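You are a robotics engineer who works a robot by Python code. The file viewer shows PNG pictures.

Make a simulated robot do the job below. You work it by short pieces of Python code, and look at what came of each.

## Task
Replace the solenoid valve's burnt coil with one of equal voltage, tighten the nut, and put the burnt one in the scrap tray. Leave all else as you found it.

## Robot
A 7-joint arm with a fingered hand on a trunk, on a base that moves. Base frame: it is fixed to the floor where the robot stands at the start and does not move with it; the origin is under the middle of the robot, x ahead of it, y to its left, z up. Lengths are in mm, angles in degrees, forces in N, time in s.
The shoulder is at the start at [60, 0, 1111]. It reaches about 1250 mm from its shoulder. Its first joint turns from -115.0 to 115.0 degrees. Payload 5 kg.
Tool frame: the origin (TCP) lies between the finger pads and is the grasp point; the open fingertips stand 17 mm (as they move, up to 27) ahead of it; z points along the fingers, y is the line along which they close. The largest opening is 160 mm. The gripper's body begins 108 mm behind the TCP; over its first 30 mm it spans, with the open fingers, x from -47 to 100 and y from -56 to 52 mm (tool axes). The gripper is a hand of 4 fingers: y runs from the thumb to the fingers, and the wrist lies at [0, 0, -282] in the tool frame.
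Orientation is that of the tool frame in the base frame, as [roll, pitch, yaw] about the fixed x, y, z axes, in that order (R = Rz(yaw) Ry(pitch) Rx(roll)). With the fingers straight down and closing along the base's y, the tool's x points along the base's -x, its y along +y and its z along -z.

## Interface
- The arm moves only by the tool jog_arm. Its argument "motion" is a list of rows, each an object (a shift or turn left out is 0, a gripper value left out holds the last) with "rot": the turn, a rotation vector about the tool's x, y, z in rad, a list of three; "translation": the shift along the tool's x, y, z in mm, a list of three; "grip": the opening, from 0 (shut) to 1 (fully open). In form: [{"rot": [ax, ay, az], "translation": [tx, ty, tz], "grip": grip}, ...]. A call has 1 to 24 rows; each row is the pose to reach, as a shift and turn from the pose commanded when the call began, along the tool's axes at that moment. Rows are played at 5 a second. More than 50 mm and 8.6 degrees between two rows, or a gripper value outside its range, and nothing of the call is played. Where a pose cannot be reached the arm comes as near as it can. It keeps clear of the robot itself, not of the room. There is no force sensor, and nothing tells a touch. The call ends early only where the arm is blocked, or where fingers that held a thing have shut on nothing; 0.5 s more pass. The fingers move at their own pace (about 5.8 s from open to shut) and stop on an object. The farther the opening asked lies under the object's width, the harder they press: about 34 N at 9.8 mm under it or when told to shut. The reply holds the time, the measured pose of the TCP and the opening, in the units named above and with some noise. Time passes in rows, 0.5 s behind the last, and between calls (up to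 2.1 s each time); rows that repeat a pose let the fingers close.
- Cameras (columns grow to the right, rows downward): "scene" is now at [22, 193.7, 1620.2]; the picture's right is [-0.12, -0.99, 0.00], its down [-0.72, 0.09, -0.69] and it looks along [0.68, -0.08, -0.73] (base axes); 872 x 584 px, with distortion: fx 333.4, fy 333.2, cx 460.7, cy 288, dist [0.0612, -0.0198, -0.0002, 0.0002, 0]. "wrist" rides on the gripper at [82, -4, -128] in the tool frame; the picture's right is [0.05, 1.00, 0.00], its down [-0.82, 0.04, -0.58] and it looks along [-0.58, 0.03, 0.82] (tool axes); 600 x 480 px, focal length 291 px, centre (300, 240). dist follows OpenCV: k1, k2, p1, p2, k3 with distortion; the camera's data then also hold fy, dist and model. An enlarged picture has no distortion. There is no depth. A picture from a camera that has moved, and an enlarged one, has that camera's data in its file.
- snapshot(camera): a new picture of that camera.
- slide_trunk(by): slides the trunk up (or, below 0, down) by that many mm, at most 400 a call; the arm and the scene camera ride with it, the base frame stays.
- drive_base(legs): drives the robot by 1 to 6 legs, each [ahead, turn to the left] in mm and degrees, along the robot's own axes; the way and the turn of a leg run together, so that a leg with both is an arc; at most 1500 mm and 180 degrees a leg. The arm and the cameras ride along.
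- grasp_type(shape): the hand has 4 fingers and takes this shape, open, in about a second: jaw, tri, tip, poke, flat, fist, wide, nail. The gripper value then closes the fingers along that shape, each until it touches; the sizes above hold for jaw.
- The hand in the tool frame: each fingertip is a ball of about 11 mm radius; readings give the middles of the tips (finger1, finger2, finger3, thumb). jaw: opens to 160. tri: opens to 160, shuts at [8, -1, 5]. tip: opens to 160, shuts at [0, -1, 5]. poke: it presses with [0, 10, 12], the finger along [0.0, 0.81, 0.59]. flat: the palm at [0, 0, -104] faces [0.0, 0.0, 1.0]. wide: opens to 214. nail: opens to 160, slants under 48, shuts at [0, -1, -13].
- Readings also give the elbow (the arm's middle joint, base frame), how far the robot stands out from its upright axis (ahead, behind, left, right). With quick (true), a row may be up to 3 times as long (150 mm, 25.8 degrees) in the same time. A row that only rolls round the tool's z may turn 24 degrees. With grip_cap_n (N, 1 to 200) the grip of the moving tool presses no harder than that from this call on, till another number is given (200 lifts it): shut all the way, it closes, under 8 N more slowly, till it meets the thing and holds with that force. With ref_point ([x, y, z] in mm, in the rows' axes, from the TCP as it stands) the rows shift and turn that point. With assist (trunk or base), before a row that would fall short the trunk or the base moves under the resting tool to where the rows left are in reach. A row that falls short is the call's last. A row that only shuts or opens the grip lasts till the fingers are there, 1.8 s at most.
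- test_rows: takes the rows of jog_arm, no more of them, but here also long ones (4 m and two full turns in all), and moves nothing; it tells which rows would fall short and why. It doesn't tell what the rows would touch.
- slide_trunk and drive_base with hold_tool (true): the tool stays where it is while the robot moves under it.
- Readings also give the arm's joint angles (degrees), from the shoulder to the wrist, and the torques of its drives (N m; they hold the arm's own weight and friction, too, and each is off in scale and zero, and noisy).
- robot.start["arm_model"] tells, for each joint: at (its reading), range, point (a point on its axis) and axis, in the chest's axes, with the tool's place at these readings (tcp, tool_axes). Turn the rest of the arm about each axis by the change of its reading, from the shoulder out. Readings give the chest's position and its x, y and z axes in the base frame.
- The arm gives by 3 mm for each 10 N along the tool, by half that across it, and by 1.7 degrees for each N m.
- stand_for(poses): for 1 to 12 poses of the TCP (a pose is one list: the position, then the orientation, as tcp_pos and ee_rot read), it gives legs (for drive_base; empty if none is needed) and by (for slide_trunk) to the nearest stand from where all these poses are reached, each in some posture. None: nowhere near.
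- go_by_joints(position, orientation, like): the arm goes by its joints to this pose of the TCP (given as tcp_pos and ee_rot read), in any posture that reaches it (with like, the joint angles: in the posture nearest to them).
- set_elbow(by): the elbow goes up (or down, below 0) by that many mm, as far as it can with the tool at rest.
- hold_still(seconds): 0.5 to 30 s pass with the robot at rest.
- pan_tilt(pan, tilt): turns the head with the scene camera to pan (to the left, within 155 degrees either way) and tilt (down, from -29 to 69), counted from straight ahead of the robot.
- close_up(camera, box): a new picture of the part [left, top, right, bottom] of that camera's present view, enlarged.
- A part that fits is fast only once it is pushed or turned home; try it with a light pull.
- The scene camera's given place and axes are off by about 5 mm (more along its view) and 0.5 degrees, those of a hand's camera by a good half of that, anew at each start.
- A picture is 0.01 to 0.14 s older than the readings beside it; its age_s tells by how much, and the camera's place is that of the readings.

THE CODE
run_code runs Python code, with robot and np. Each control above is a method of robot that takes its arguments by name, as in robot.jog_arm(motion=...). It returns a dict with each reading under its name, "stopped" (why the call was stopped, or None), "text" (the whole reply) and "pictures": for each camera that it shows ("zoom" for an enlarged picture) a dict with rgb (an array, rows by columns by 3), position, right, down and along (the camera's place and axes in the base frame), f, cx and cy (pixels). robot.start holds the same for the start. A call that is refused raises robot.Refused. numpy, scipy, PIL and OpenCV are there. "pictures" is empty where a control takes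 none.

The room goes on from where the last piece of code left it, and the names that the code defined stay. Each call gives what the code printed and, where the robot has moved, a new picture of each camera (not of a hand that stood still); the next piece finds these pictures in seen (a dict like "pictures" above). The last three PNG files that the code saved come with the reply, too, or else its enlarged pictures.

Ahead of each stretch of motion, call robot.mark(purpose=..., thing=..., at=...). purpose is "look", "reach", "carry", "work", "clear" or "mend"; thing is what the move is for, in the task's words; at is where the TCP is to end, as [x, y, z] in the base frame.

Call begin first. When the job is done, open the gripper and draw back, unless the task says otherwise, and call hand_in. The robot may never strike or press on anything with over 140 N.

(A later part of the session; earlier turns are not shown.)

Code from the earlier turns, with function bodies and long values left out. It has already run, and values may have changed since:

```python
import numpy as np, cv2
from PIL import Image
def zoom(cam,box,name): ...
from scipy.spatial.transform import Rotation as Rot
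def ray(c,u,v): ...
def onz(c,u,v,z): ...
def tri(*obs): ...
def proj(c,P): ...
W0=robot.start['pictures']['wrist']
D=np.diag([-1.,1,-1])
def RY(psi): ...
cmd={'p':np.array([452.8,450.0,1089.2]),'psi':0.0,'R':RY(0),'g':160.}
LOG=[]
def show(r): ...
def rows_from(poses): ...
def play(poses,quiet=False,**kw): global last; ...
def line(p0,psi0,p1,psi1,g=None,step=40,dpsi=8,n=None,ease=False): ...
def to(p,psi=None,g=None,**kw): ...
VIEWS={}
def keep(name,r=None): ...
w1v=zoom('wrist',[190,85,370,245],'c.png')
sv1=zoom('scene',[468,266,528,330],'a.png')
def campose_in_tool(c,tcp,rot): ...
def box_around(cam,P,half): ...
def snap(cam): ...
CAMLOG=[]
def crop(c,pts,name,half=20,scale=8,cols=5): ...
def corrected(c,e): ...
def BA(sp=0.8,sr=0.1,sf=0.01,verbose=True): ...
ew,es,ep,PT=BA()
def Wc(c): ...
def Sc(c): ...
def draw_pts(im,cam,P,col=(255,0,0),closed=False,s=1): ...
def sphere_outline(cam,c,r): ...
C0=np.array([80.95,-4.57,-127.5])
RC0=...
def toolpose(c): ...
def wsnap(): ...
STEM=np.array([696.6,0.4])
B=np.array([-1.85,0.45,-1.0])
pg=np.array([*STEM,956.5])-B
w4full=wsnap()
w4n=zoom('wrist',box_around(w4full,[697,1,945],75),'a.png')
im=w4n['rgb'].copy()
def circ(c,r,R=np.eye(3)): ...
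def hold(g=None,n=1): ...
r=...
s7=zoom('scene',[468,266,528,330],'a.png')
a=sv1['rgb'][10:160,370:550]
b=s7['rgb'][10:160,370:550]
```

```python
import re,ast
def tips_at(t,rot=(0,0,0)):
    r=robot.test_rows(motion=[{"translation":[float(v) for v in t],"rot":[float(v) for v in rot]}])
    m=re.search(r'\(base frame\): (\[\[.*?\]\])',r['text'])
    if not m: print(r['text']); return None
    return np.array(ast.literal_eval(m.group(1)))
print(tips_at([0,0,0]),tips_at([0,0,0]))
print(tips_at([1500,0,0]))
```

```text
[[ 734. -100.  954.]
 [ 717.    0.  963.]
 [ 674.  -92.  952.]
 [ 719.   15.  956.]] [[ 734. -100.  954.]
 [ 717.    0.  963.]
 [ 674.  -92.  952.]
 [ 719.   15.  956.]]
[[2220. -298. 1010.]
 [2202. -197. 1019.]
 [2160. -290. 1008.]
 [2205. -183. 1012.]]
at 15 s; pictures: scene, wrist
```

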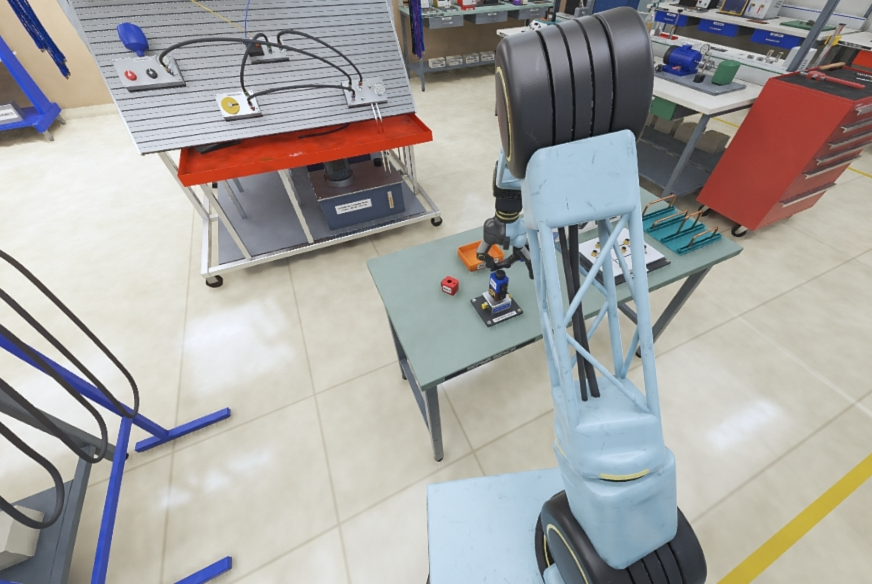

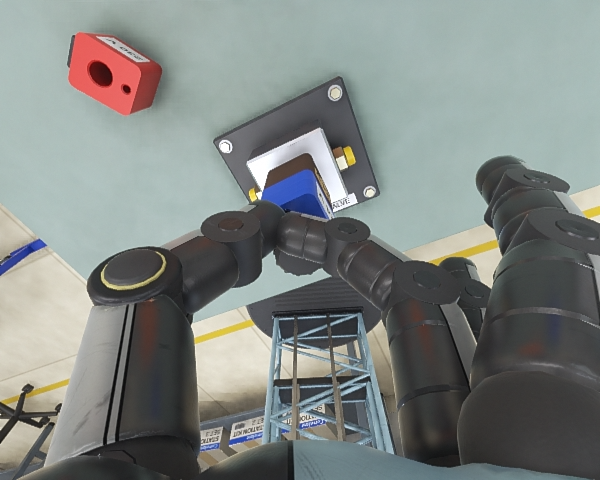

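```python
def resync(psi_near=None):
    t0=tips_at([0,0,0]); L=1500
    R=np.stack([(tips_at(np.eye(3)[i]*L)-t0).mean(0)/L for i in range(3)],1); U,_,Vt=np.linalg.svd(R); R=U@Vt
    a=np.pi-1e-4
    p=np.mean([t0]+[tips_at([0,0,0],np.eye(3)[i]*a) for i in range(3)],axis=(0,1))
    psi=np.degrees(np.arctan2(-R[1,0],-R[0,0])); ref=cmd['psi'] if psi_near is None else psi_near
    psi+=360*np.round((ref-psi)/360)
    cmd.update(p=p,R=R,psi=psi); print('cmd',p,psi,Rot.from_matrix(R).as_euler('xyz',degrees=True))
resync(-187)
```

```text
cmd [716.38  -2.94 958.75] -187.58381220697188 [-179.45   -2.14   -7.58]
at 15 s; pictures: scene, wrist
```

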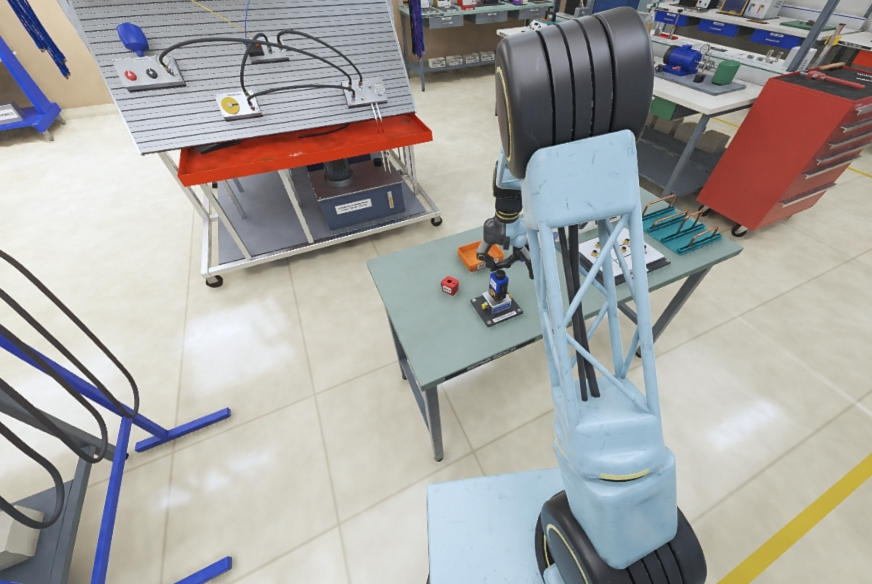

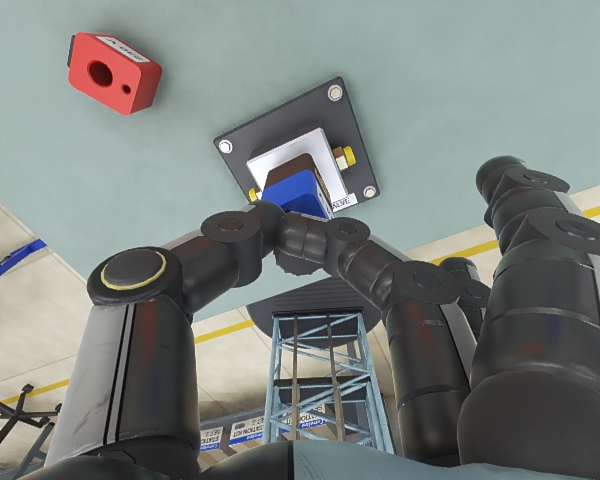

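```python
NOFF=np.array([7.5,-0.5,0])
def about(ctr,psi,off=None):  # commanded TCP so that the tool point `off` lies on ctr
    return np.array(ctr,float)-B-RY(psi)@(NOFF if off is None else off)
def arc(c0,psi0,c1,psi1,g=None,dpsi=8.4,n=None,off=None):
    if n is None: n=int(np.ceil(abs(psi1-psi0)/dpsi))
    return [(about(p,s,off),s,gg) for p,s,gg in line(c0,psi0,c1,psi1,g,n=n)]
B=np.array([-1.7,0.6,-1.3])
robot.mark(purpose='mend',thing='nut',at=[float(v) for v in about([*STEM,957.5],-262)])
r=robot.grasp_type(shape='tri'); last=r; cmd['g']=160; show(r)
resync()
P=[(about([*(STEM+[14,-2]),963],-192),-192,160),(about([*STEM,965],-198),-198,52)]+arc([*STEM,965],-198,[*STEM,960],-262,g=52,n=18)
r=play(P)
w8full=wsnap(); w8n=zoom('wrist',[186,115,414,295],'a.png')
```

```text
t 16.3 stopped None tcp [715.0, -2.1, 957.6] rot [-179.4, -2.1, -7.8] w 159.9
  cmd [716.38  -2.94 958.75] -187.58 q [-15.8, 30.7, -21.0, 104.3, 15.3, 45.6, 84.8] 
  tau [-0.93, -41.62, -4.11, -15.84, -0.04, -0.22, 0.11] 
  tips [[30.1, 91.3, 6.1], [-0.3, 85.7, 8.2], [-29.8, 123.7, -12.9], [0.1, -87.2, 8.6]] chest [-0.4, -0.3, 1111.2]
cmd [716.25  -2.88 958.62] -187.5734132246321 [-179.46   -2.14   -7.57]
t 20.8 stopped None tcp [696.5, 7.1, 960.7] rot [-179.9, 0.0, -82.1] w 51.6
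  cmd [696.76   7.16 961.3 ] -262.0 q [-30.4, 33.7, -39.1, 105.7, 27.1, 50.1, 150.2] 
  tau [-1.09, -39.77, -7.96, -15.17, 0.0, 0.05, 0.1] 
  tips [[30.6, 36.0, 5.8], [0.2, 35.9, 6.0], [-29.4, 124.1, -14.9], [-0.4, -39.8, 3.6]] chest [-0.0, -0.7, 1111.4]
true tcp [695.37   6.87 960.36] minus cmd [-1.39 -0.29 -0.94] rot err (base, deg) [-0.02 -0.06  0.04]
at 21 s; pictures: scene, wrist, a.png
```

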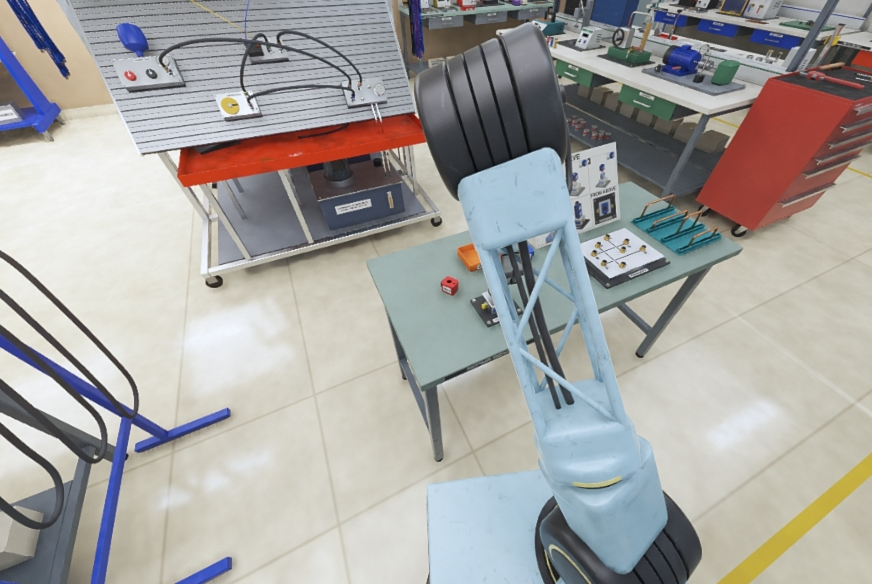

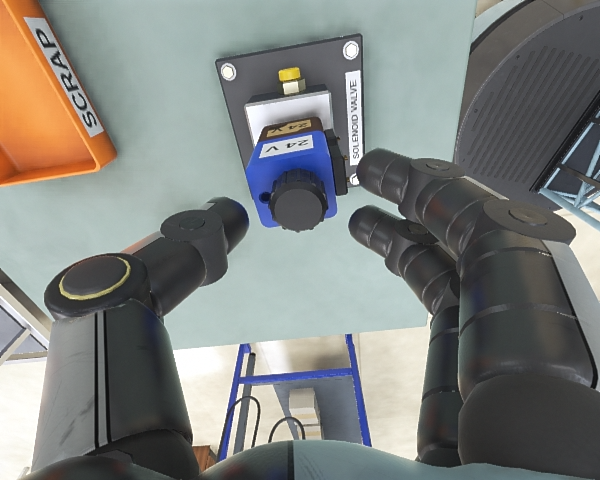

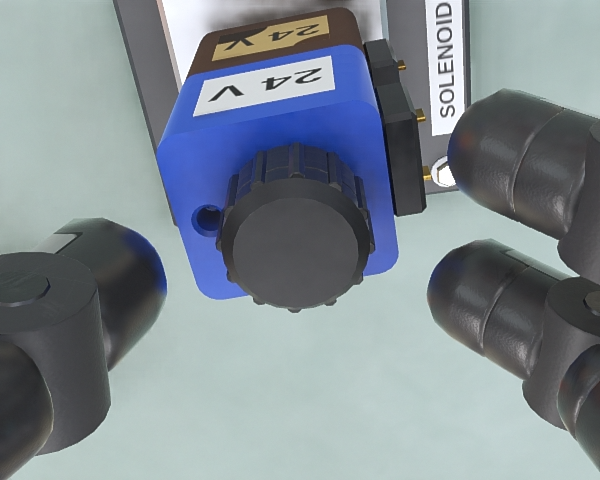

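```python
def Tc(c):  # corrected wrist camera in the tool frame
    d=dict(c); d['position']=C0; d['right'],d['down'],d['along']=RC0.T
    return corrected(d,ew)
print('nut in tool',onz(Tc(w8n),295,249,2.2))
NOFF=np.array([9.0,-0.5,0])
pg=about([*STEM,957.0],-262)
r=play([(pg,-262,44),(pg,-262,0)])
w9full=wsnap(); w9n=zoom('wrist',[186,115,414,295],'a.png')
```

```text
nut in tool [10.12 -1.42  2.2 ]
t 23.4 stopped None tcp [695.8, 9.2, 956.5] rot [-179.9, 0.1, -82.0] w 17.6
  cmd [696.55   8.64 958.3 ] -262 q [-30.3, 34.0, -38.9, 105.9, 27.4, 49.7, 150.1] 
  tau [-0.35, -42.45, -8.52, -14.6, -0.09, 0.19, 0.07] 
  tips [[29.4, 9.0, 5.2], [0.7, 19.6, 4.8], [-30.0, 111.3, -3.5], [0.4, -23.2, 2.4]] chest [0.2, -0.4, 1111.4]
true tcp [693.65   9.24 956.3 ] minus cmd [-2.9   0.59 -2.  ] rot err (base, deg) [ 0.02 -0.07  0.09]
at 23 s; pictures: scene, wrist, a.png
```

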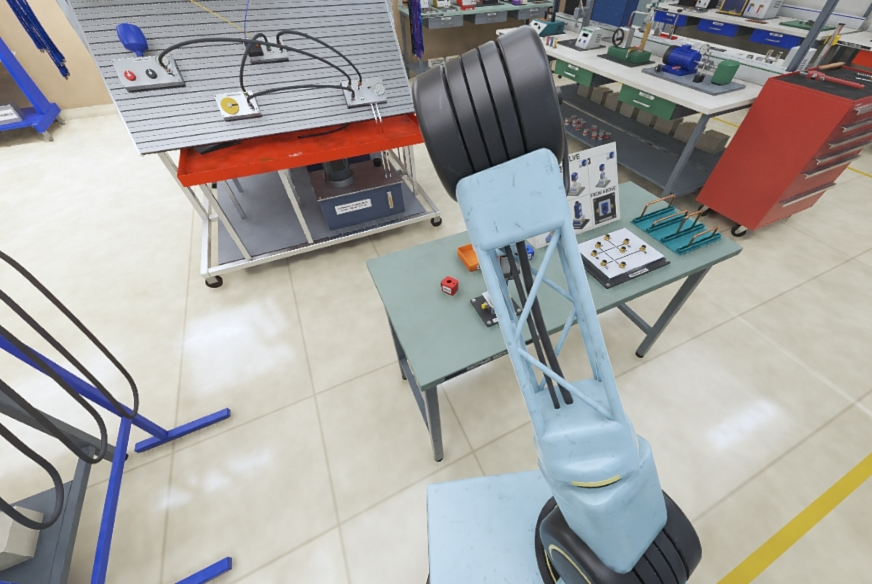

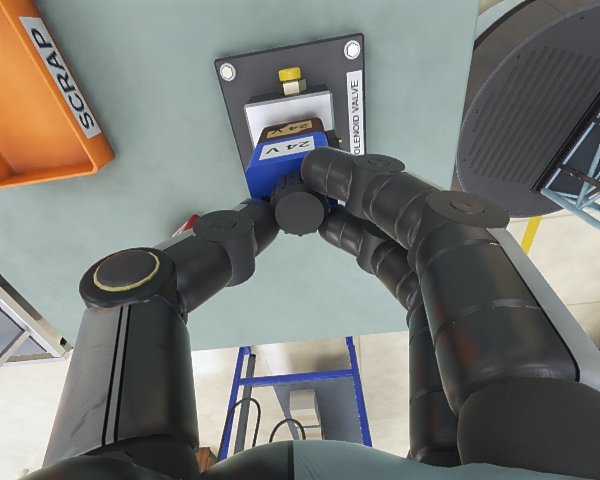

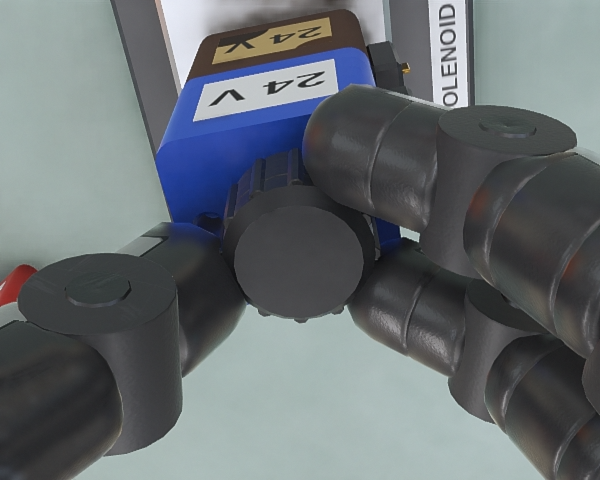

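```python
n=onz(Tc(w9n),299,264,-1.6); print('nut in tool',n)
NOFF=np.array([9.3,-0.8,0])
robot.mark(purpose='work',thing='nut',at=[float(v) for v in about([*STEM,958.2],-130)])
r=play(arc([*STEM,957.0],-262,[*STEM,958.2],-130))
if r['stopped']: resync()
w10full=wsnap(); w10n=zoom('wrist',[186,115,414,295],'a.png')
s10=zoom('scene',[468,266,528,330],'b.png')
```

```text
nut in tool [ 9.08 -0.62 -1.6 ]
t 27.0 stopped None tcp [692.9, -7.3, 957.2] rot [-179.9, 0.1, 50.1] w 17.6
  cmd [692.93  -7.84 959.5 ] -130.0 q [-5.5, 28.4, -8.0, 106.3, 5.3, 45.9, 34.7] 
  tau [-2.23, -49.01, -0.78, -21.08, 0.15, -0.67, 0.23] 
  tips [[29.4, 9.0, 5.2], [0.7, 19.7, 5.1], [-29.9, 108.0, -2.0], [0.0, -21.7, 2.9]] chest [0.3, -0.4, 1111.4]
true tcp [691.84  -8.31 955.98] minus cmd [-1.1  -0.47 -3.52] rot err (base, deg) [-0.    0.09  0.07]
at 27 s; pictures: scene, wrist, a.png, b.png
```

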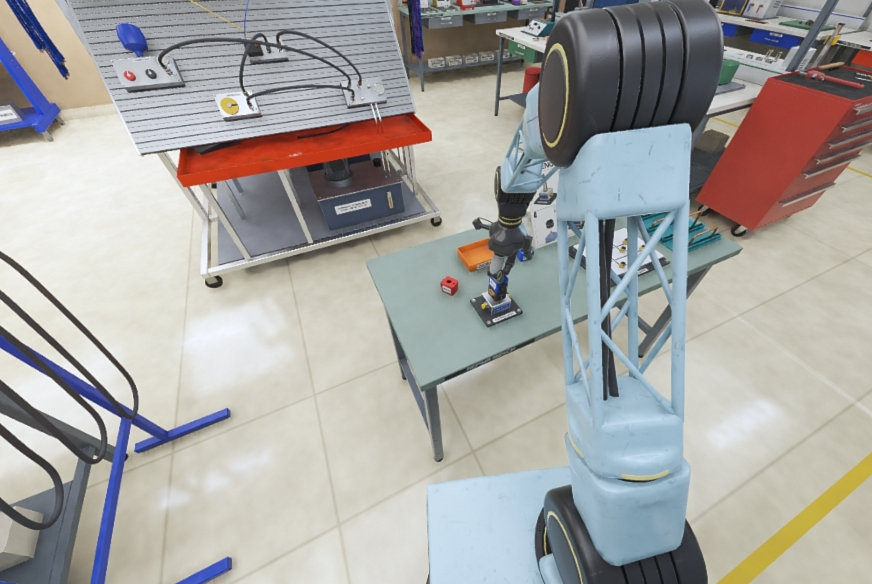

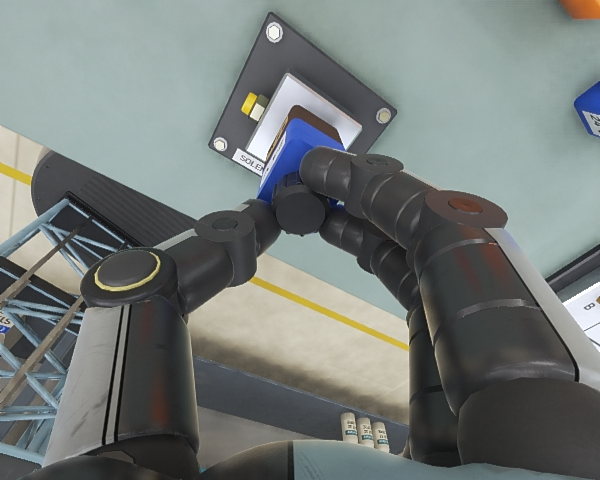

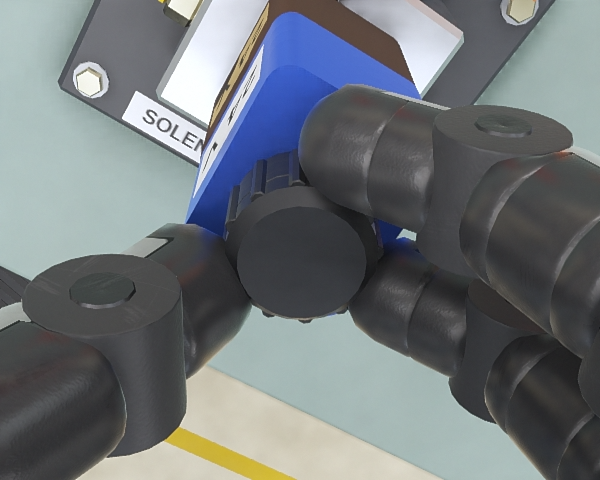

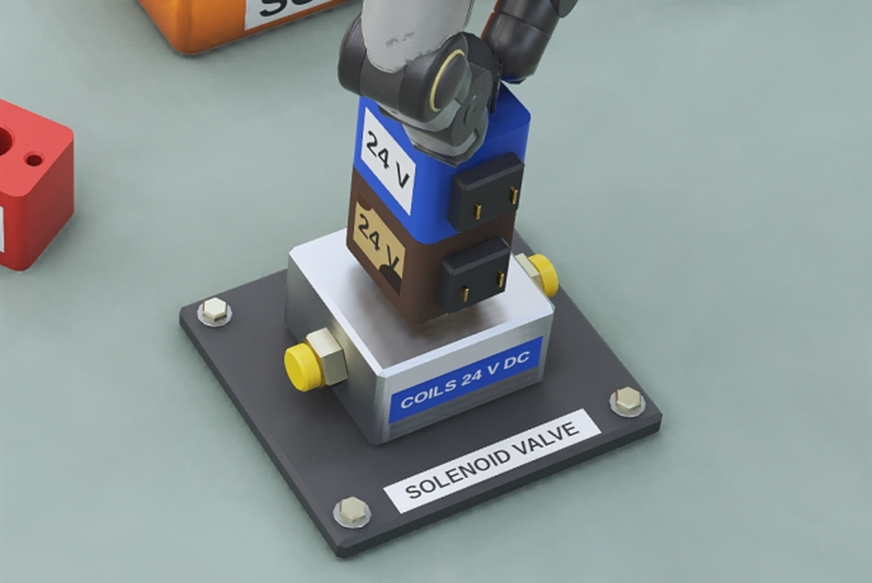

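```python
AM=robot.start['arm_model']
def fk(q):
    T=np.eye(4);Ts=[];ax=[];pt=[]
    for i in range(7):
        a=np.array(AM['axis'][i]);a=a/np.linalg.norm(a);p=np.array(AM['point'][i])/1000
        ax.append(T[:3,:3]@a);pt.append(T[:3,:3]@p+T[:3,3])
        R=Rot.from_rotvec(a*np.radians(q[i]-AM['at'][i])).as_matrix();M=np.eye(4);M[:3,:3]=R;M[:3,3]=p-R@p
        T=T@M;Ts.append(T)
    tcp=T[:3,:3]@(np.array(AM['tcp'])/1000)+T[:3,3]
    return np.array(ax),np.array(pt),tcp,T[:3,:3]@np.array(AM['tool_axes']).T
def greg(q):
    ax,pt,tcp,R=fk(q);g=np.array([0,0,9.81]);cols=[]
    for P,upto in ((pt[3],3),(pt[5],5),(tcp,7),(tcp+0.1*R[:,0],7),(tcp+0.1*R[:,1],7)):
        cols.append([ax[i]@np.cross(P-pt[i],g) if i<upto else 0 for i in range(7)])
    return np.hstack([np.array(cols).T,np.eye(7)])
FREE=[robot.start]+[LOG[i][1] for i in (0,1,2,3,6)]
def gfit():
    global GP
    A=np.vstack([greg(r['joint angles']) for r in FREE]);y=np.concatenate([r['joint torques'] for r in FREE])
    w=np.tile(1/np.array([.6,.8,.5,.5,.07,.1,.04]),len(FREE))
    GP=np.linalg.lstsq(np.vstack([A*w[:,None],np.hstack([np.zeros((7,5)),np.eye(7)])]),np.concatenate([y*w,np.zeros(7)]),rcond=None)[0]
    return (y-A@GP).reshape(-1,7)
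print(gfit(),GP)
def force(r=None):
    r=r or last; q=r['joint angles']; d=np.array(r['joint torques'])-greg(q)@GP
    ax,pt,tcp,R=fk(q); J=np.array([[*np.cross(ax[i],tcp-pt[i]),ax[i][2]] for i in range(7)])
    w=1/np.array([.6,.8,.5,.5,.1,.12,.04])
    return np.linalg.lstsq(J*w[:,None],-d*w,rcond=None)[0]   # force on the hand (base axes) and torque about z
for c,rr in LOG: print(rr['time'],force(rr))
print([np.array(l[1]['tcp_pos'])-l[0]['p'] for l in LOG])
```

```text
[[ 0.19  0.3   0.13 -0.14 -0.01 -0.02  0.04]
 [-0.44  0.58  0.05 -0.21 -0.01  0.    0.02]
 [-0.38  0.41  0.31  0.26  0.02 -0.02 -0.02]
 [ 0.74 -0.88 -0.05 -0.14  0.01 -0.05 -0.03]
 [-0.07 -0.46 -0.38  0.37  0.02 -0.01 -0.02]
 [-0.3   0.46  0.02 -0.23 -0.04  0.09  0.02]] [  5.79  15.37 -11.03   0.01   0.01  -0.78   0.64   0.31  -0.34   0.06
  -0.1    0.08]
4.2 [-0.08 -0.09  0.23  0.01]
7.4 [-0.07 -0.26  0.75 -0.03]
10.7 [-0.11  0.13 -0.79 -0.02]
11.9 [ 0.07  0.04 -0.18 -0.01]
13.6 [ 0.91  2.75 -2.7   0.01]
15.3 [ 4.76  3.83 12.63 -0.04]
20.8 [ 0.25 -0.05 -0.14  0.01]
23.4 [ 1.22  0.28 -2.67 -0.01]
27.0 [ -1.71  -0.69 -11.28   0.12]
[array([ 1.1,  0.8, -0.3]), array([-1.5, -0.9, -0.2]), array([ 0.5,  0.8, -1. ]), array([-0.35,  1.25, -1.7 ]), array([-0.45,  2.25, -1.8 ]), array([21.65, -1.75,  1.9 ]), array([-0.26, -0.06, -0.6 ]), array([-0.75,  0.56, -1.8 ]), array([-0.03,  0.54, -2.3 ])]
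at 27 s; pictures: none, as the robot has not moved
```

```python
_show=show
def show(r):
    print('t',r['time'],'stopped',r['stopped'],'tcp',r['tcp_pos'],'rot',r['ee_rot'],'w',r['width'],'| cmd',cmd['p'],round(cmd['psi'],2))
    print('  q',r['joint angles'],'F,Tz',force(r),'tau7',r['joint torques'][6],'\n  tips',np.array(r['fingertips']).tolist(),'chest',r['chest position'])
robot.mark(purpose='work',thing='nut',at=[float(v) for v in about([*STEM,958.2],75)])
r=play(arc([*STEM,958.2],-130,[*STEM,958.2],75,n=24))
if r['stopped']: resync()
w11full=wsnap(); w11n=zoom('wrist',[186,115,414,295],'a.png')
s11=zoom('scene',[468,266,528,330],'b.png')
```

```text
t 32.1 stopped None tcp [702.1, 8.6, 957.5] rot [-179.7, 0.2, -104.6] w 17.1 | cmd [699.93   8.99 959.5 ] 75.0
  q [29.7, 34.6, 40.5, 105.4, -28.6, 50.2, -140.8] F,Tz [ 2.64 -1.33 -8.5   0.06] tau7 0.16 
  tips [[29.4, 9.0, 5.2], [0.4, 18.5, 4.8], [-29.9, 108.0, -2.0], [0.0, -21.7, 2.9]] chest [0.4, -0.6, 1111.4]
true tcp [697.86   9.52 956.66] minus cmd [-2.07  0.53 -2.84] rot err (base, deg) [ 0.11 -0.35  0.33]
at 32 s; pictures: scene, wrist, a.png, b.png
```

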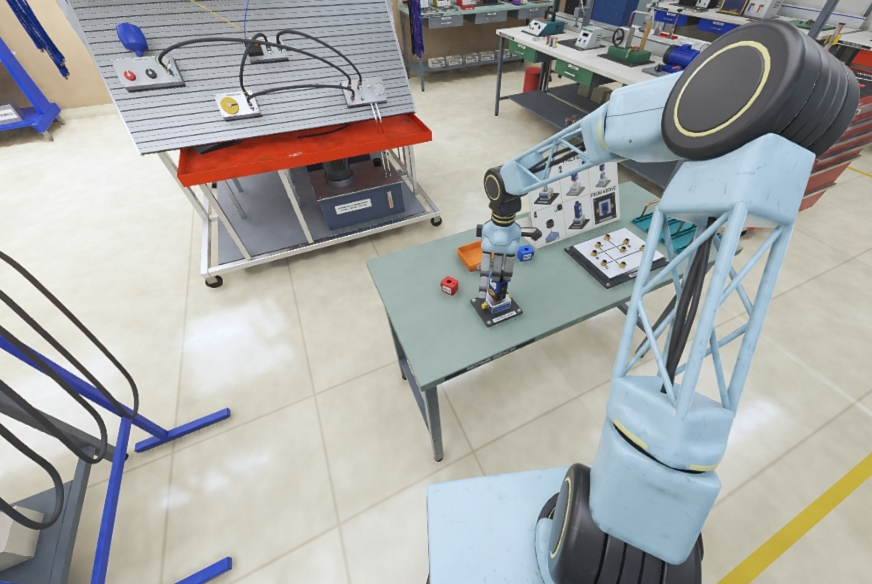

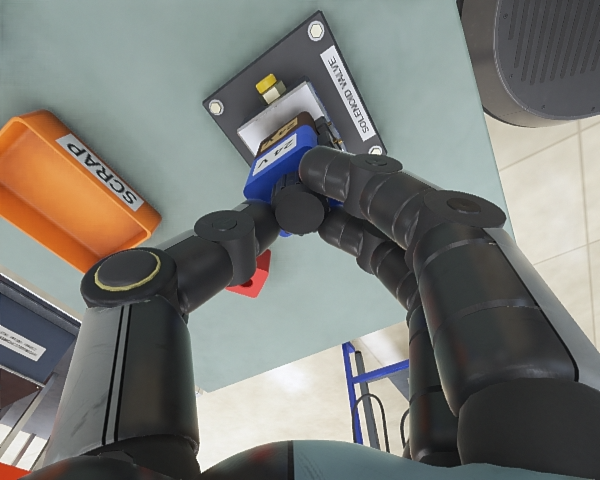

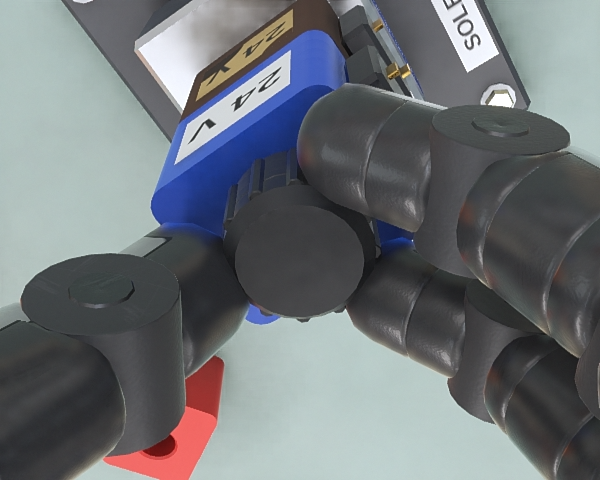

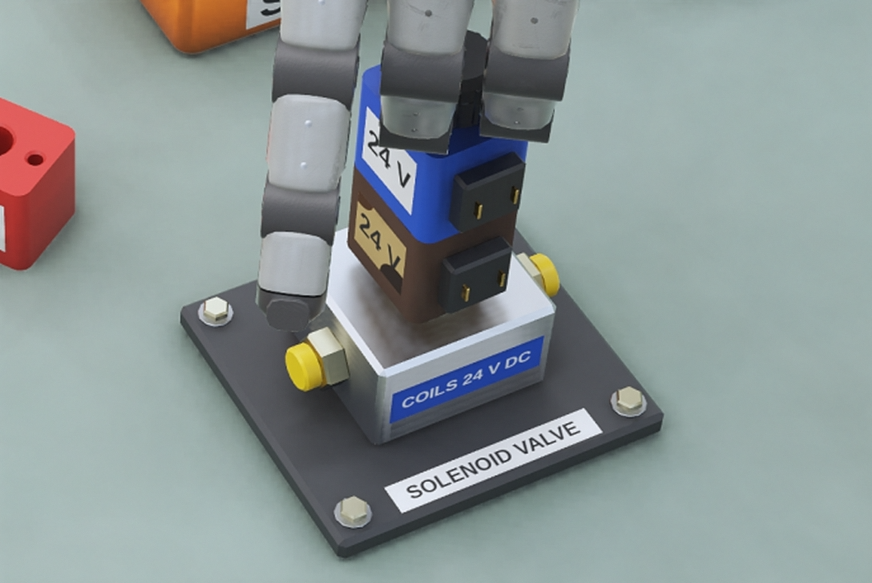

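```python
def align(ref,img,box):
    x0,y0,x1,y1=box
    a=cv2.cvtColor(ref['rgb'],cv2.COLOR_RGB2GRAY).astype(np.float32);b=cv2.cvtColor(img['rgb'],cv2.COLOR_RGB2GRAY).astype(np.float32)
    M=np.array([[1,0,x0],[0,1,y0]],np.float32)
    _,M=cv2.findTransformECC(a[y0:y1,x0:x1],b,M,cv2.MOTION_TRANSLATION)
    d=M[:,2]-[x0,y0]
    return cv2.warpAffine(img['rgb'],np.array([[1,0,-d[0]],[0,1,-d[1]]]),img['rgb'].shape[1::-1],flags=cv2.INTER_CUBIC),d
ims=[sv1['rgb']]
for s in (s7,s11):
    im,d=align(sv1,s,(380,330,660,540)); print(d); ims.append(im)
big=cv2.resize(np.hstack([i[20:150,420:510] for i in ims]),None,fx=5,fy=5,interpolation=cv2.INTER_CUBIC)
big=(255*(big/255.)**0.6).astype(np.uint8)
cv2.line(big,(0,60),(big.shape[1],60),(255,0,0),1)
Image.fromarray(big).save('a.png')
w11v=zoom('wrist',[190,0,410,176],'b.png')
```

```text
[ 1.72 -0.69]
[-0.61 -0.07]
at 32 s; pictures: a.png, b.png
```

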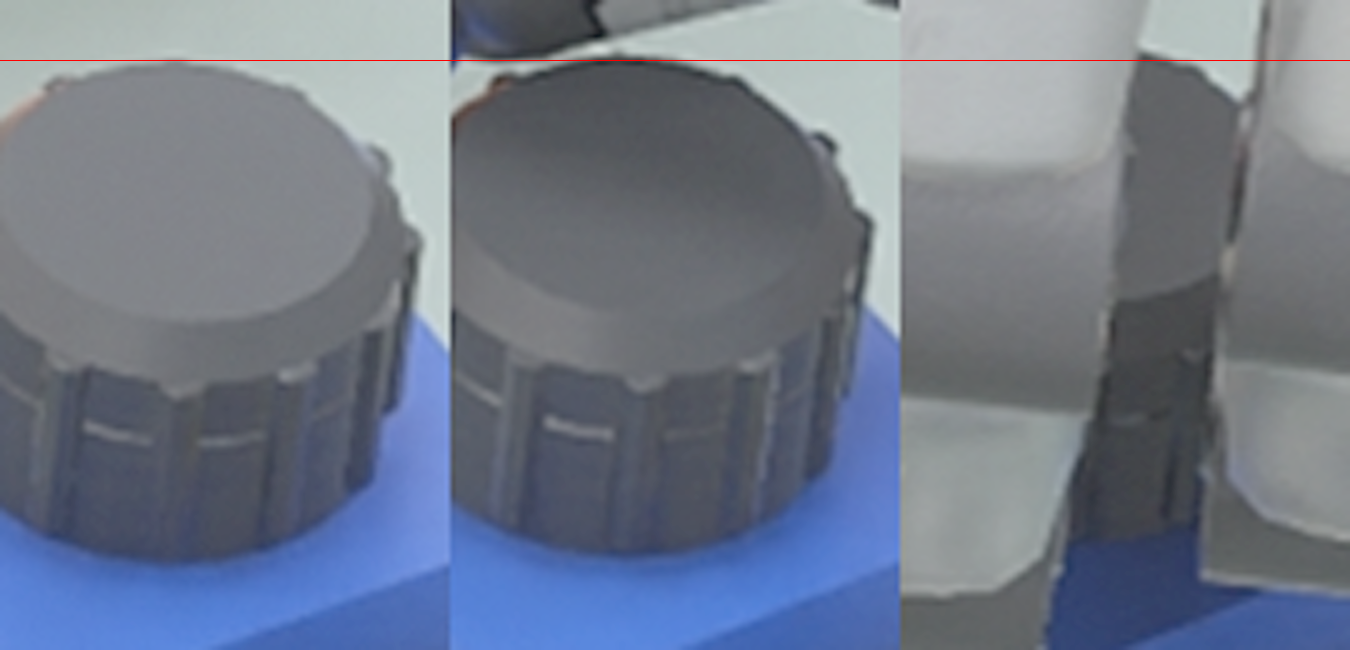

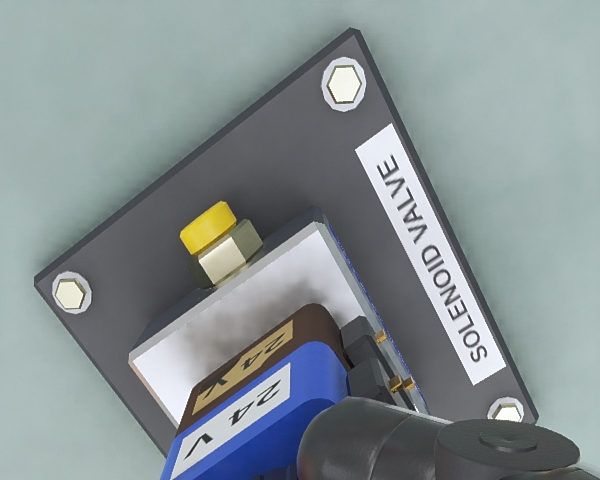

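```python
def playq(P,**kw):
    try: r=play(P,**kw)
    except robot.Refused as e:
        print('refused -> quick',e); r=play(P,quick=True,**kw)
    if r['stopped']: resync()
    return r
def ramp(n,k=3):
    v=np.minimum(1,np.minimum(np.arange(1,n+1),np.arange(n,0,-1))/k); return np.cumsum(v)/v.sum()
def arc2(z0,psi0,z1,psi1,n,g=None,k=2):
    return [(about([*STEM,z0+(z1-z0)*s],psi0+(psi1-psi0)*s),psi0+(psi1-psi0)*s,g) for s in ramp(n,k)]
robot.mark(purpose='reach',thing='nut',at=[float(v) for v in about([*STEM,957.8],-265)])
P=hold(48)+arc2(958.2,75,957.8,-265,18); P+=[(P[-1][0],P[-1][1],0)]
r=playq(P)
w12n=zoom('wrist',[186,115,414,295],'a.png'); _=wsnap()
assert not r['stopped'] and 14<r['width']<21
robot.mark(purpose='work',thing='nut',at=[float(v) for v in about([*STEM,959.3],95)])
r=playq(arc2(957.8,-265,959.3,95,24))
w13full=wsnap(); w13n=zoom('wrist',[186,115,414,295],'b.png')
s13=zoom('scene',[468,266,528,330],'c.png')
```

```text
refused -> quick row 3 steps farther than a row can; nothing moved
t 40.3 stopped None tcp [696.3, 9.9, 957.7] rot [179.9, 0.3, -84.9] w 19.3 | cmd [696.69   8.99 959.1 ] -265.0
  q [-31.1, 34.3, -40.2, 105.6, 28.5, 50.6, 152.0] F,Tz [-2.43 -0.82 -6.92 -0.06] tau7 0.02 
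  tips [[30.2, 10.8, 5.2], [-0.1, 19.7, 5.9], [-30.1, 99.2, 3.0], [0.0, -22.9, 3.0]] chest [0.1, -0.4, 1111.4]
true tcp [694.58   9.77 957.87] minus cmd [-2.11  0.78 -1.23] rot err (base, deg) [0.31 0.16 0.26]
refused -> quick row 2 steps farther than a row can; nothing moved
t 45.6 stopped None tcp [697.0, 8.7, 960.1] rot [179.8, 0.2, -84.9] w 17.9 | cmd [696.69   8.99 960.6 ] 95.0
  q [33.1, 36.2, 45.3, 105.5, -31.9, 52.1, -157.9] F,Tz [-0.09 -0.34 -5.97  0.01] tau7 0.09 
  tips [[30.7, 8.0, 4.7], [-0.1, 19.7, 5.9], [-30.1, 93.9, 4.9], [0.0, -22.9, 3.0]] chest [0.8, -0.7, 1111.5]
true tcp [694.9    9.37 958.64] minus cmd [-1.79  0.37 -1.96] rot err (base, deg) [0.07 0.23 0.12]
at 46 s; pictures: scene, wrist, a.png, b.png, c.png
```

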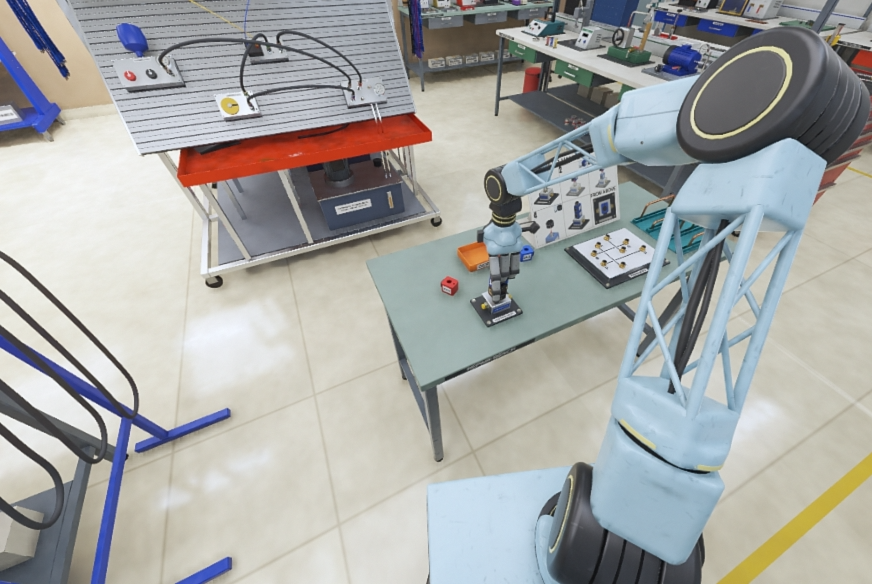

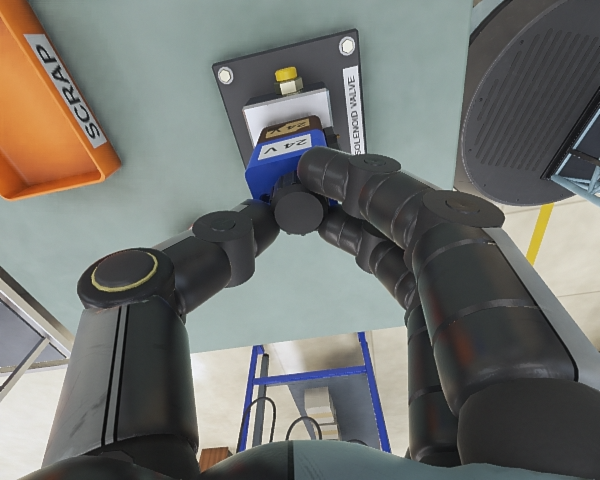

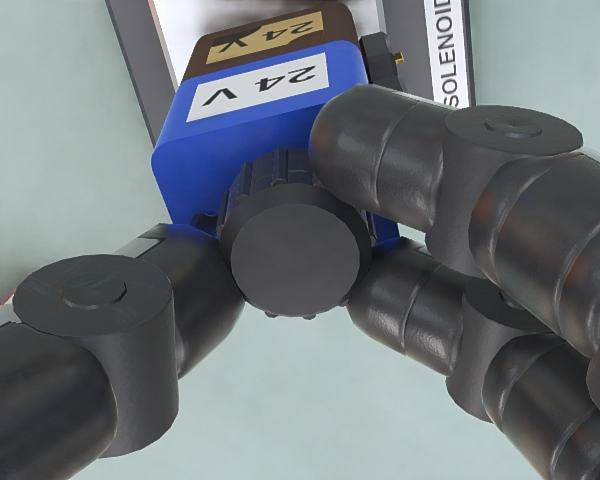

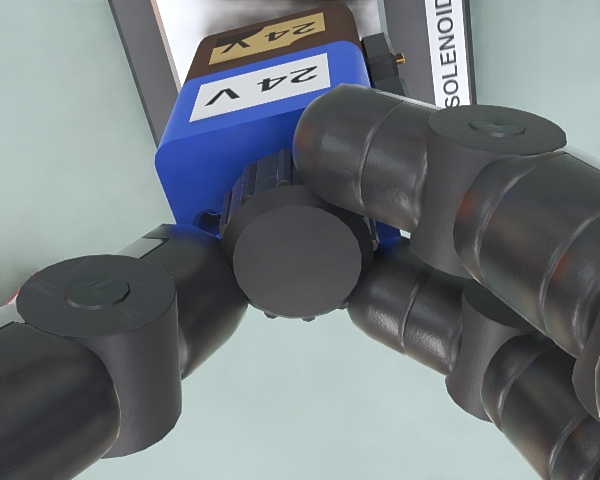

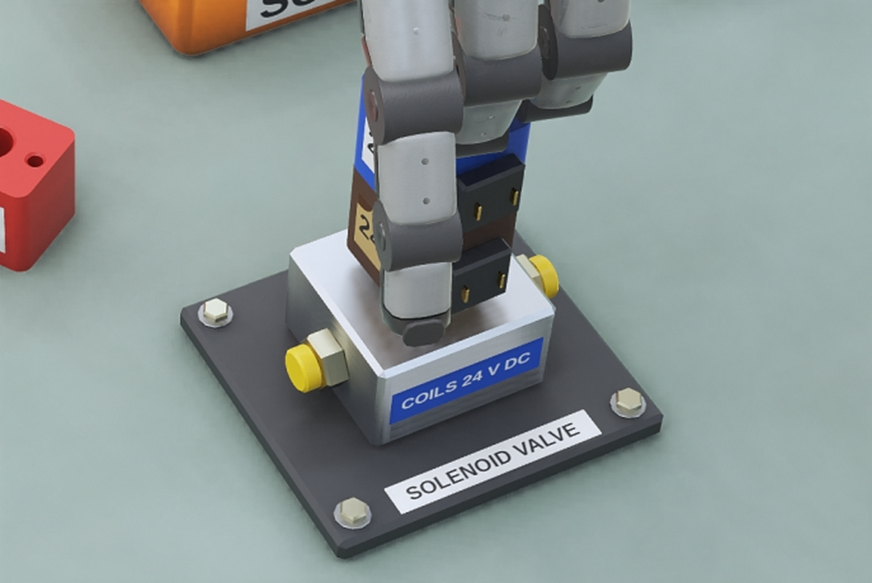

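```python
def unscrew(z):
    robot.mark(purpose='reach',thing='nut',at=[float(v) for v in about([*STEM,z],-265)])
    P=hold(48)+arc2(z,95,z,-265,18); P+=[(P[-1][0],P[-1][1],0)]
    r=play(P,quick=True)
    a=zoom('wrist',[186,115,414,295],'a.png'); _=wsnap()
    assert not r['stopped'] and 14<r['width']<22
    robot.mark(purpose='work',thing='nut',at=[float(v) for v in about([*STEM,z+1.7],95)])
    r=play(arc2(z,-265,z+1.7,95,24),quick=True)
    if r['stopped']: resync()
    f=wsnap(); b=zoom('wrist',[186,115,414,295],'b.png')
    return a,b,f
w14n,w15n,w15full=unscrew(959.2)
```

```text
t 53.0 stopped None tcp [697.2, 8.5, 960.6] rot [179.9, 0.1, -85.1] w 16.5 | cmd [696.69   8.99 960.5 ] -265.0
  q [-31.2, 34.3, -40.4, 105.5, 28.2, 50.6, 152.3] F,Tz [ 2.03 -0.2  -2.03  0.  ] tau7 0.08 
  tips [[30.1, 7.9, 4.0], [-0.1, 19.7, 5.9], [-29.9, 112.7, -5.2], [0.0, -22.9, 3.0]] chest [0.8, -0.6, 1111.4]
true tcp [695.65   8.1  960.36] minus cmd [-1.04 -0.89 -0.14] rot err (base, deg) [0.03 0.09 0.03]
t 58.4 stopped None tcp [696.8, 8.2, 962.0] rot [179.9, 0.0, -84.7] w 15.8 | cmd [696.69   8.99 962.2 ] 95.0
  q [33.2, 36.0, 45.5, 105.4, -32.0, 52.4, -158.0] F,Tz [ 2.58  2.81 -2.1   0.04] tau7 0.12 
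  tips [[30.0, 8.4, 5.4], [-0.1, 19.7, 5.9], [-29.8, 95.0, 4.5], [-0.3, -22.4, 3.8]] chest [0.8, 0.5, 1110.6]
true tcp [694.64   9.81 962.77] minus cmd [-2.05  0.82  0.57] rot err (base, deg) [0.01 0.24 0.3 ]
at 58 s; pictures: scene, wrist, a.png, b.png
```

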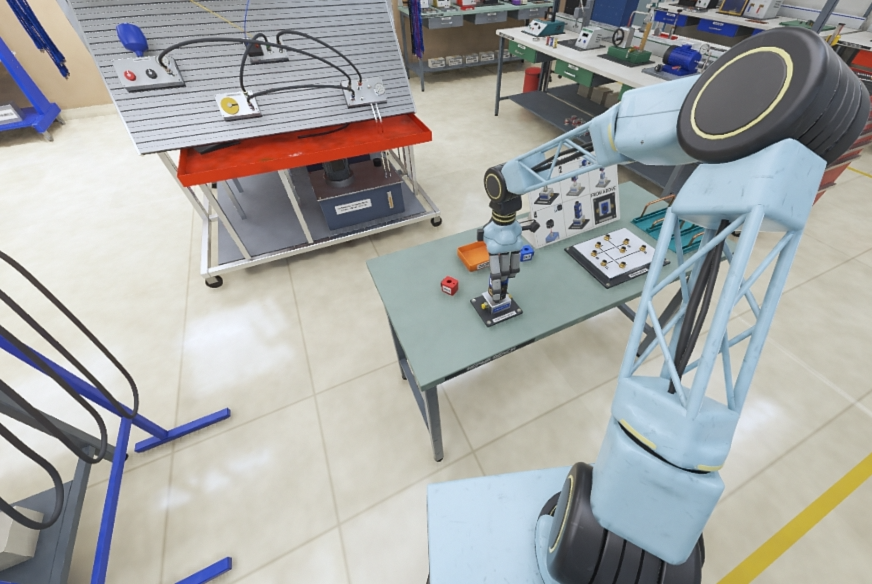

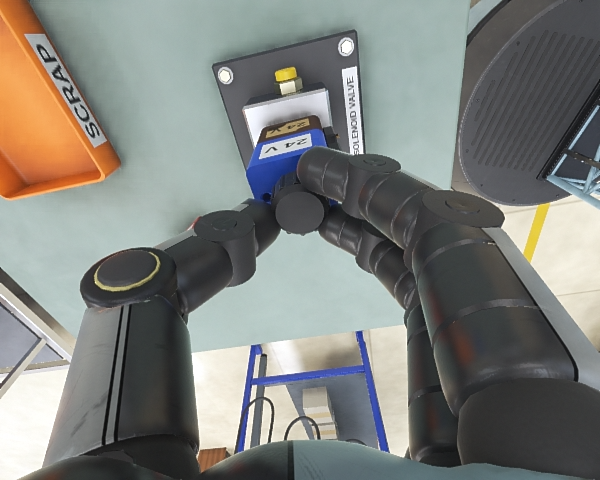

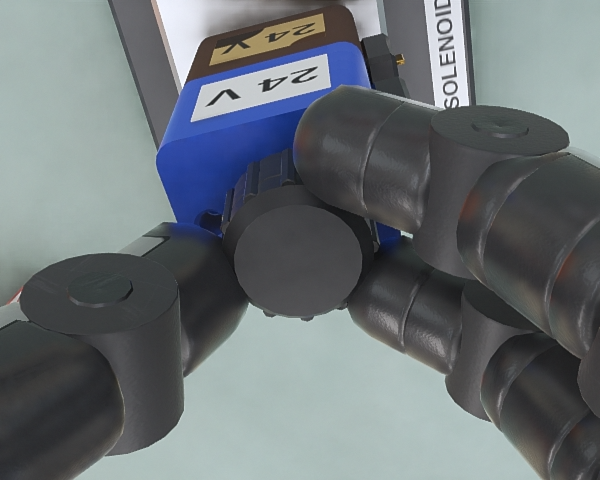

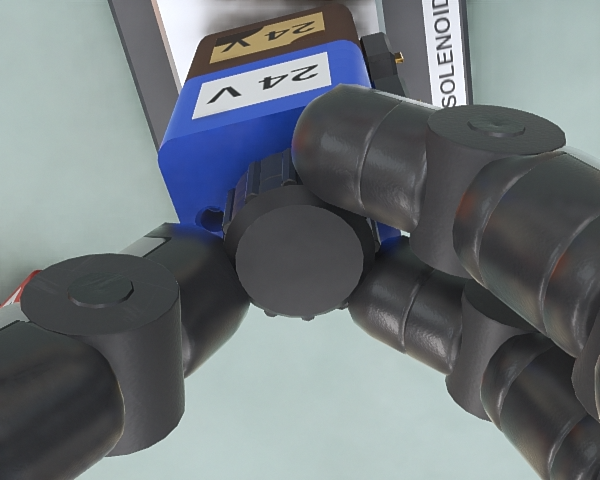

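```python
robot.mark(purpose='work',thing='nut',at=[float(v) for v in cmd['p']+[0,0,3]])
r=play(to(cmd['p']+[0,0,3],n=2))
_=wsnap(); w16n=zoom('wrist',[186,115,414,295],'a.png')
```

```text
t 58.8 stopped None tcp [696.8, 8.3, 962.2] rot [179.8, 0.0, -84.8] w 15.8 | cmd [696.69   8.99 965.2 ] 95.0
  q [33.2, 36.0, 45.6, 105.4, -31.9, 52.5, -158.0] F,Tz [ 3.14  1.04 -8.48  0.02] tau7 0.11 
  tips [[30.0, 8.4, 5.4], [-0.1, 19.7, 5.9], [-29.8, 95.0, 4.5], [-0.3, -22.4, 3.8]] chest [1.1, 0.3, 1110.5]
true tcp [694.63   9.85 963.01] minus cmd [-2.06  0.86 -2.19] rot err (base, deg) [0.03 0.33 0.24]
at 59 s; pictures: scene, wrist, a.png
```

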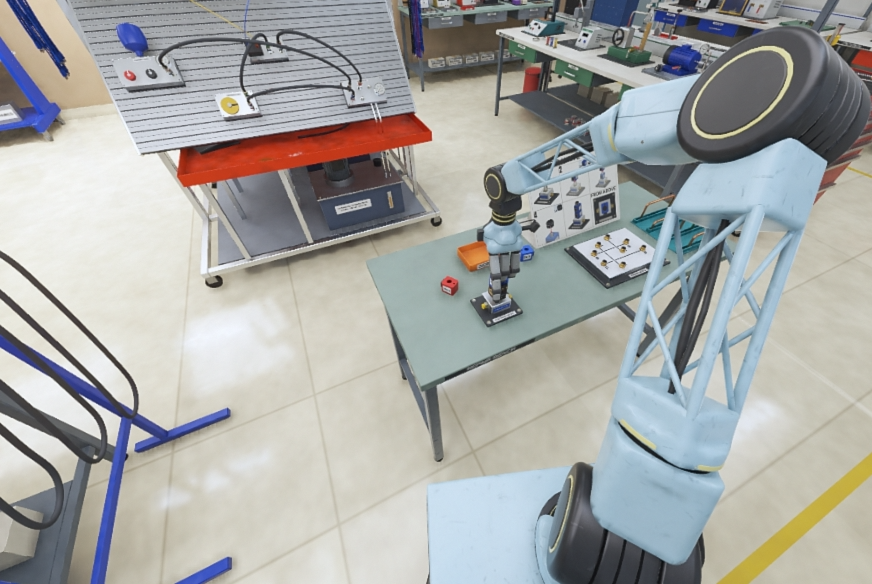

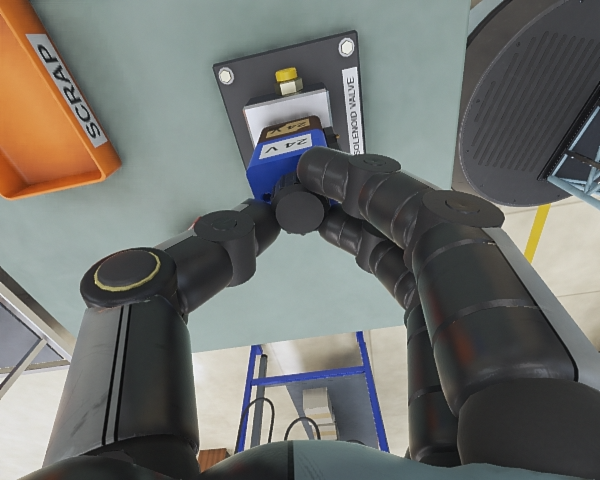

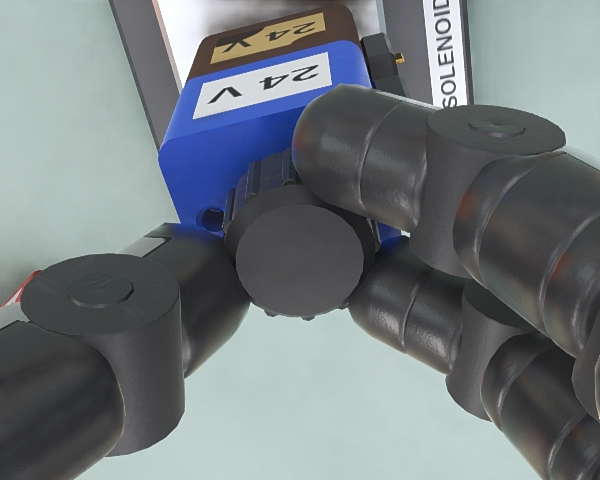

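```python
def unscrew(z,rise=4.3):
    robot.mark(purpose='reach',thing='nut',at=[float(v) for v in about([*STEM,z],-265)])
    p=about([*STEM,z],95)
    P=[(p,95,48),(p,95,48)]+arc2(z,95,z,-265,18); P+=[(P[-1][0],P[-1][1],0)]
    P[0]=(p,95,30)
    r=play(P,quick=True)
    a=zoom('wrist',[186,115,414,295],'a.png'); _=wsnap()
    assert not r['stopped'] and 13<r['width']<22
    robot.mark(purpose='work',thing='nut',at=[float(v) for v in about([*STEM,z+rise],95)])
    r=play(arc2(z,-265,z+rise,95,24),quick=True)
    if r['stopped']: resync()
    f=wsnap(); b=zoom('wrist',[186,115,414,295],'b.png')
    return a,b,f
w17n,w18n,w18full=unscrew(960.6)
```

```text
t 66.4 stopped None tcp [696.6, 8.9, 961.8] rot [179.9, 0.1, -84.8] w 16.4 | cmd [696.69   8.99 961.9 ] -265.0
  q [-30.9, 34.0, -39.9, 105.4, 27.7, 50.8, 152.6] F,Tz [ 1.01 -0.21 -3.13 -0.  ] tau7 0.08 
  tips [[30.0, 10.1, 5.4], [-0.3, 20.1, 5.5], [-29.9, 110.8, -3.7], [-0.3, -21.2, 3.2]] chest [0.8, 0.3, 1110.6]
true tcp [695.09   9.09 961.74] minus cmd [-1.61  0.1  -0.16] rot err (base, deg) [0.15 0.19 0.35]
t 72.3 stopped None tcp [697.2, 9.5, 966.0] rot [-179.7, -0.1, -84.9] w 16.0 | cmd [696.69   8.99 966.2 ] 95.0
  q [32.5, 35.2, 44.6, 105.5, -31.2, 52.0, -158.5] F,Tz [-0.53  0.47  0.34 -0.  ] tau7 0.09 
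  tips [[30.0, 10.1, 5.4], [-0.3, 20.1, 5.5], [-30.1, 95.3, 5.2], [-1.1, -20.7, 2.1]] chest [0.7, 0.2, 1110.6]
true tcp [694.39   9.08 965.21] minus cmd [-2.3   0.08 -0.99] rot err (base, deg) [-0.19 -0.11  0.18]
at 72 s; pictures: scene, wrist, a.png, b.png
```

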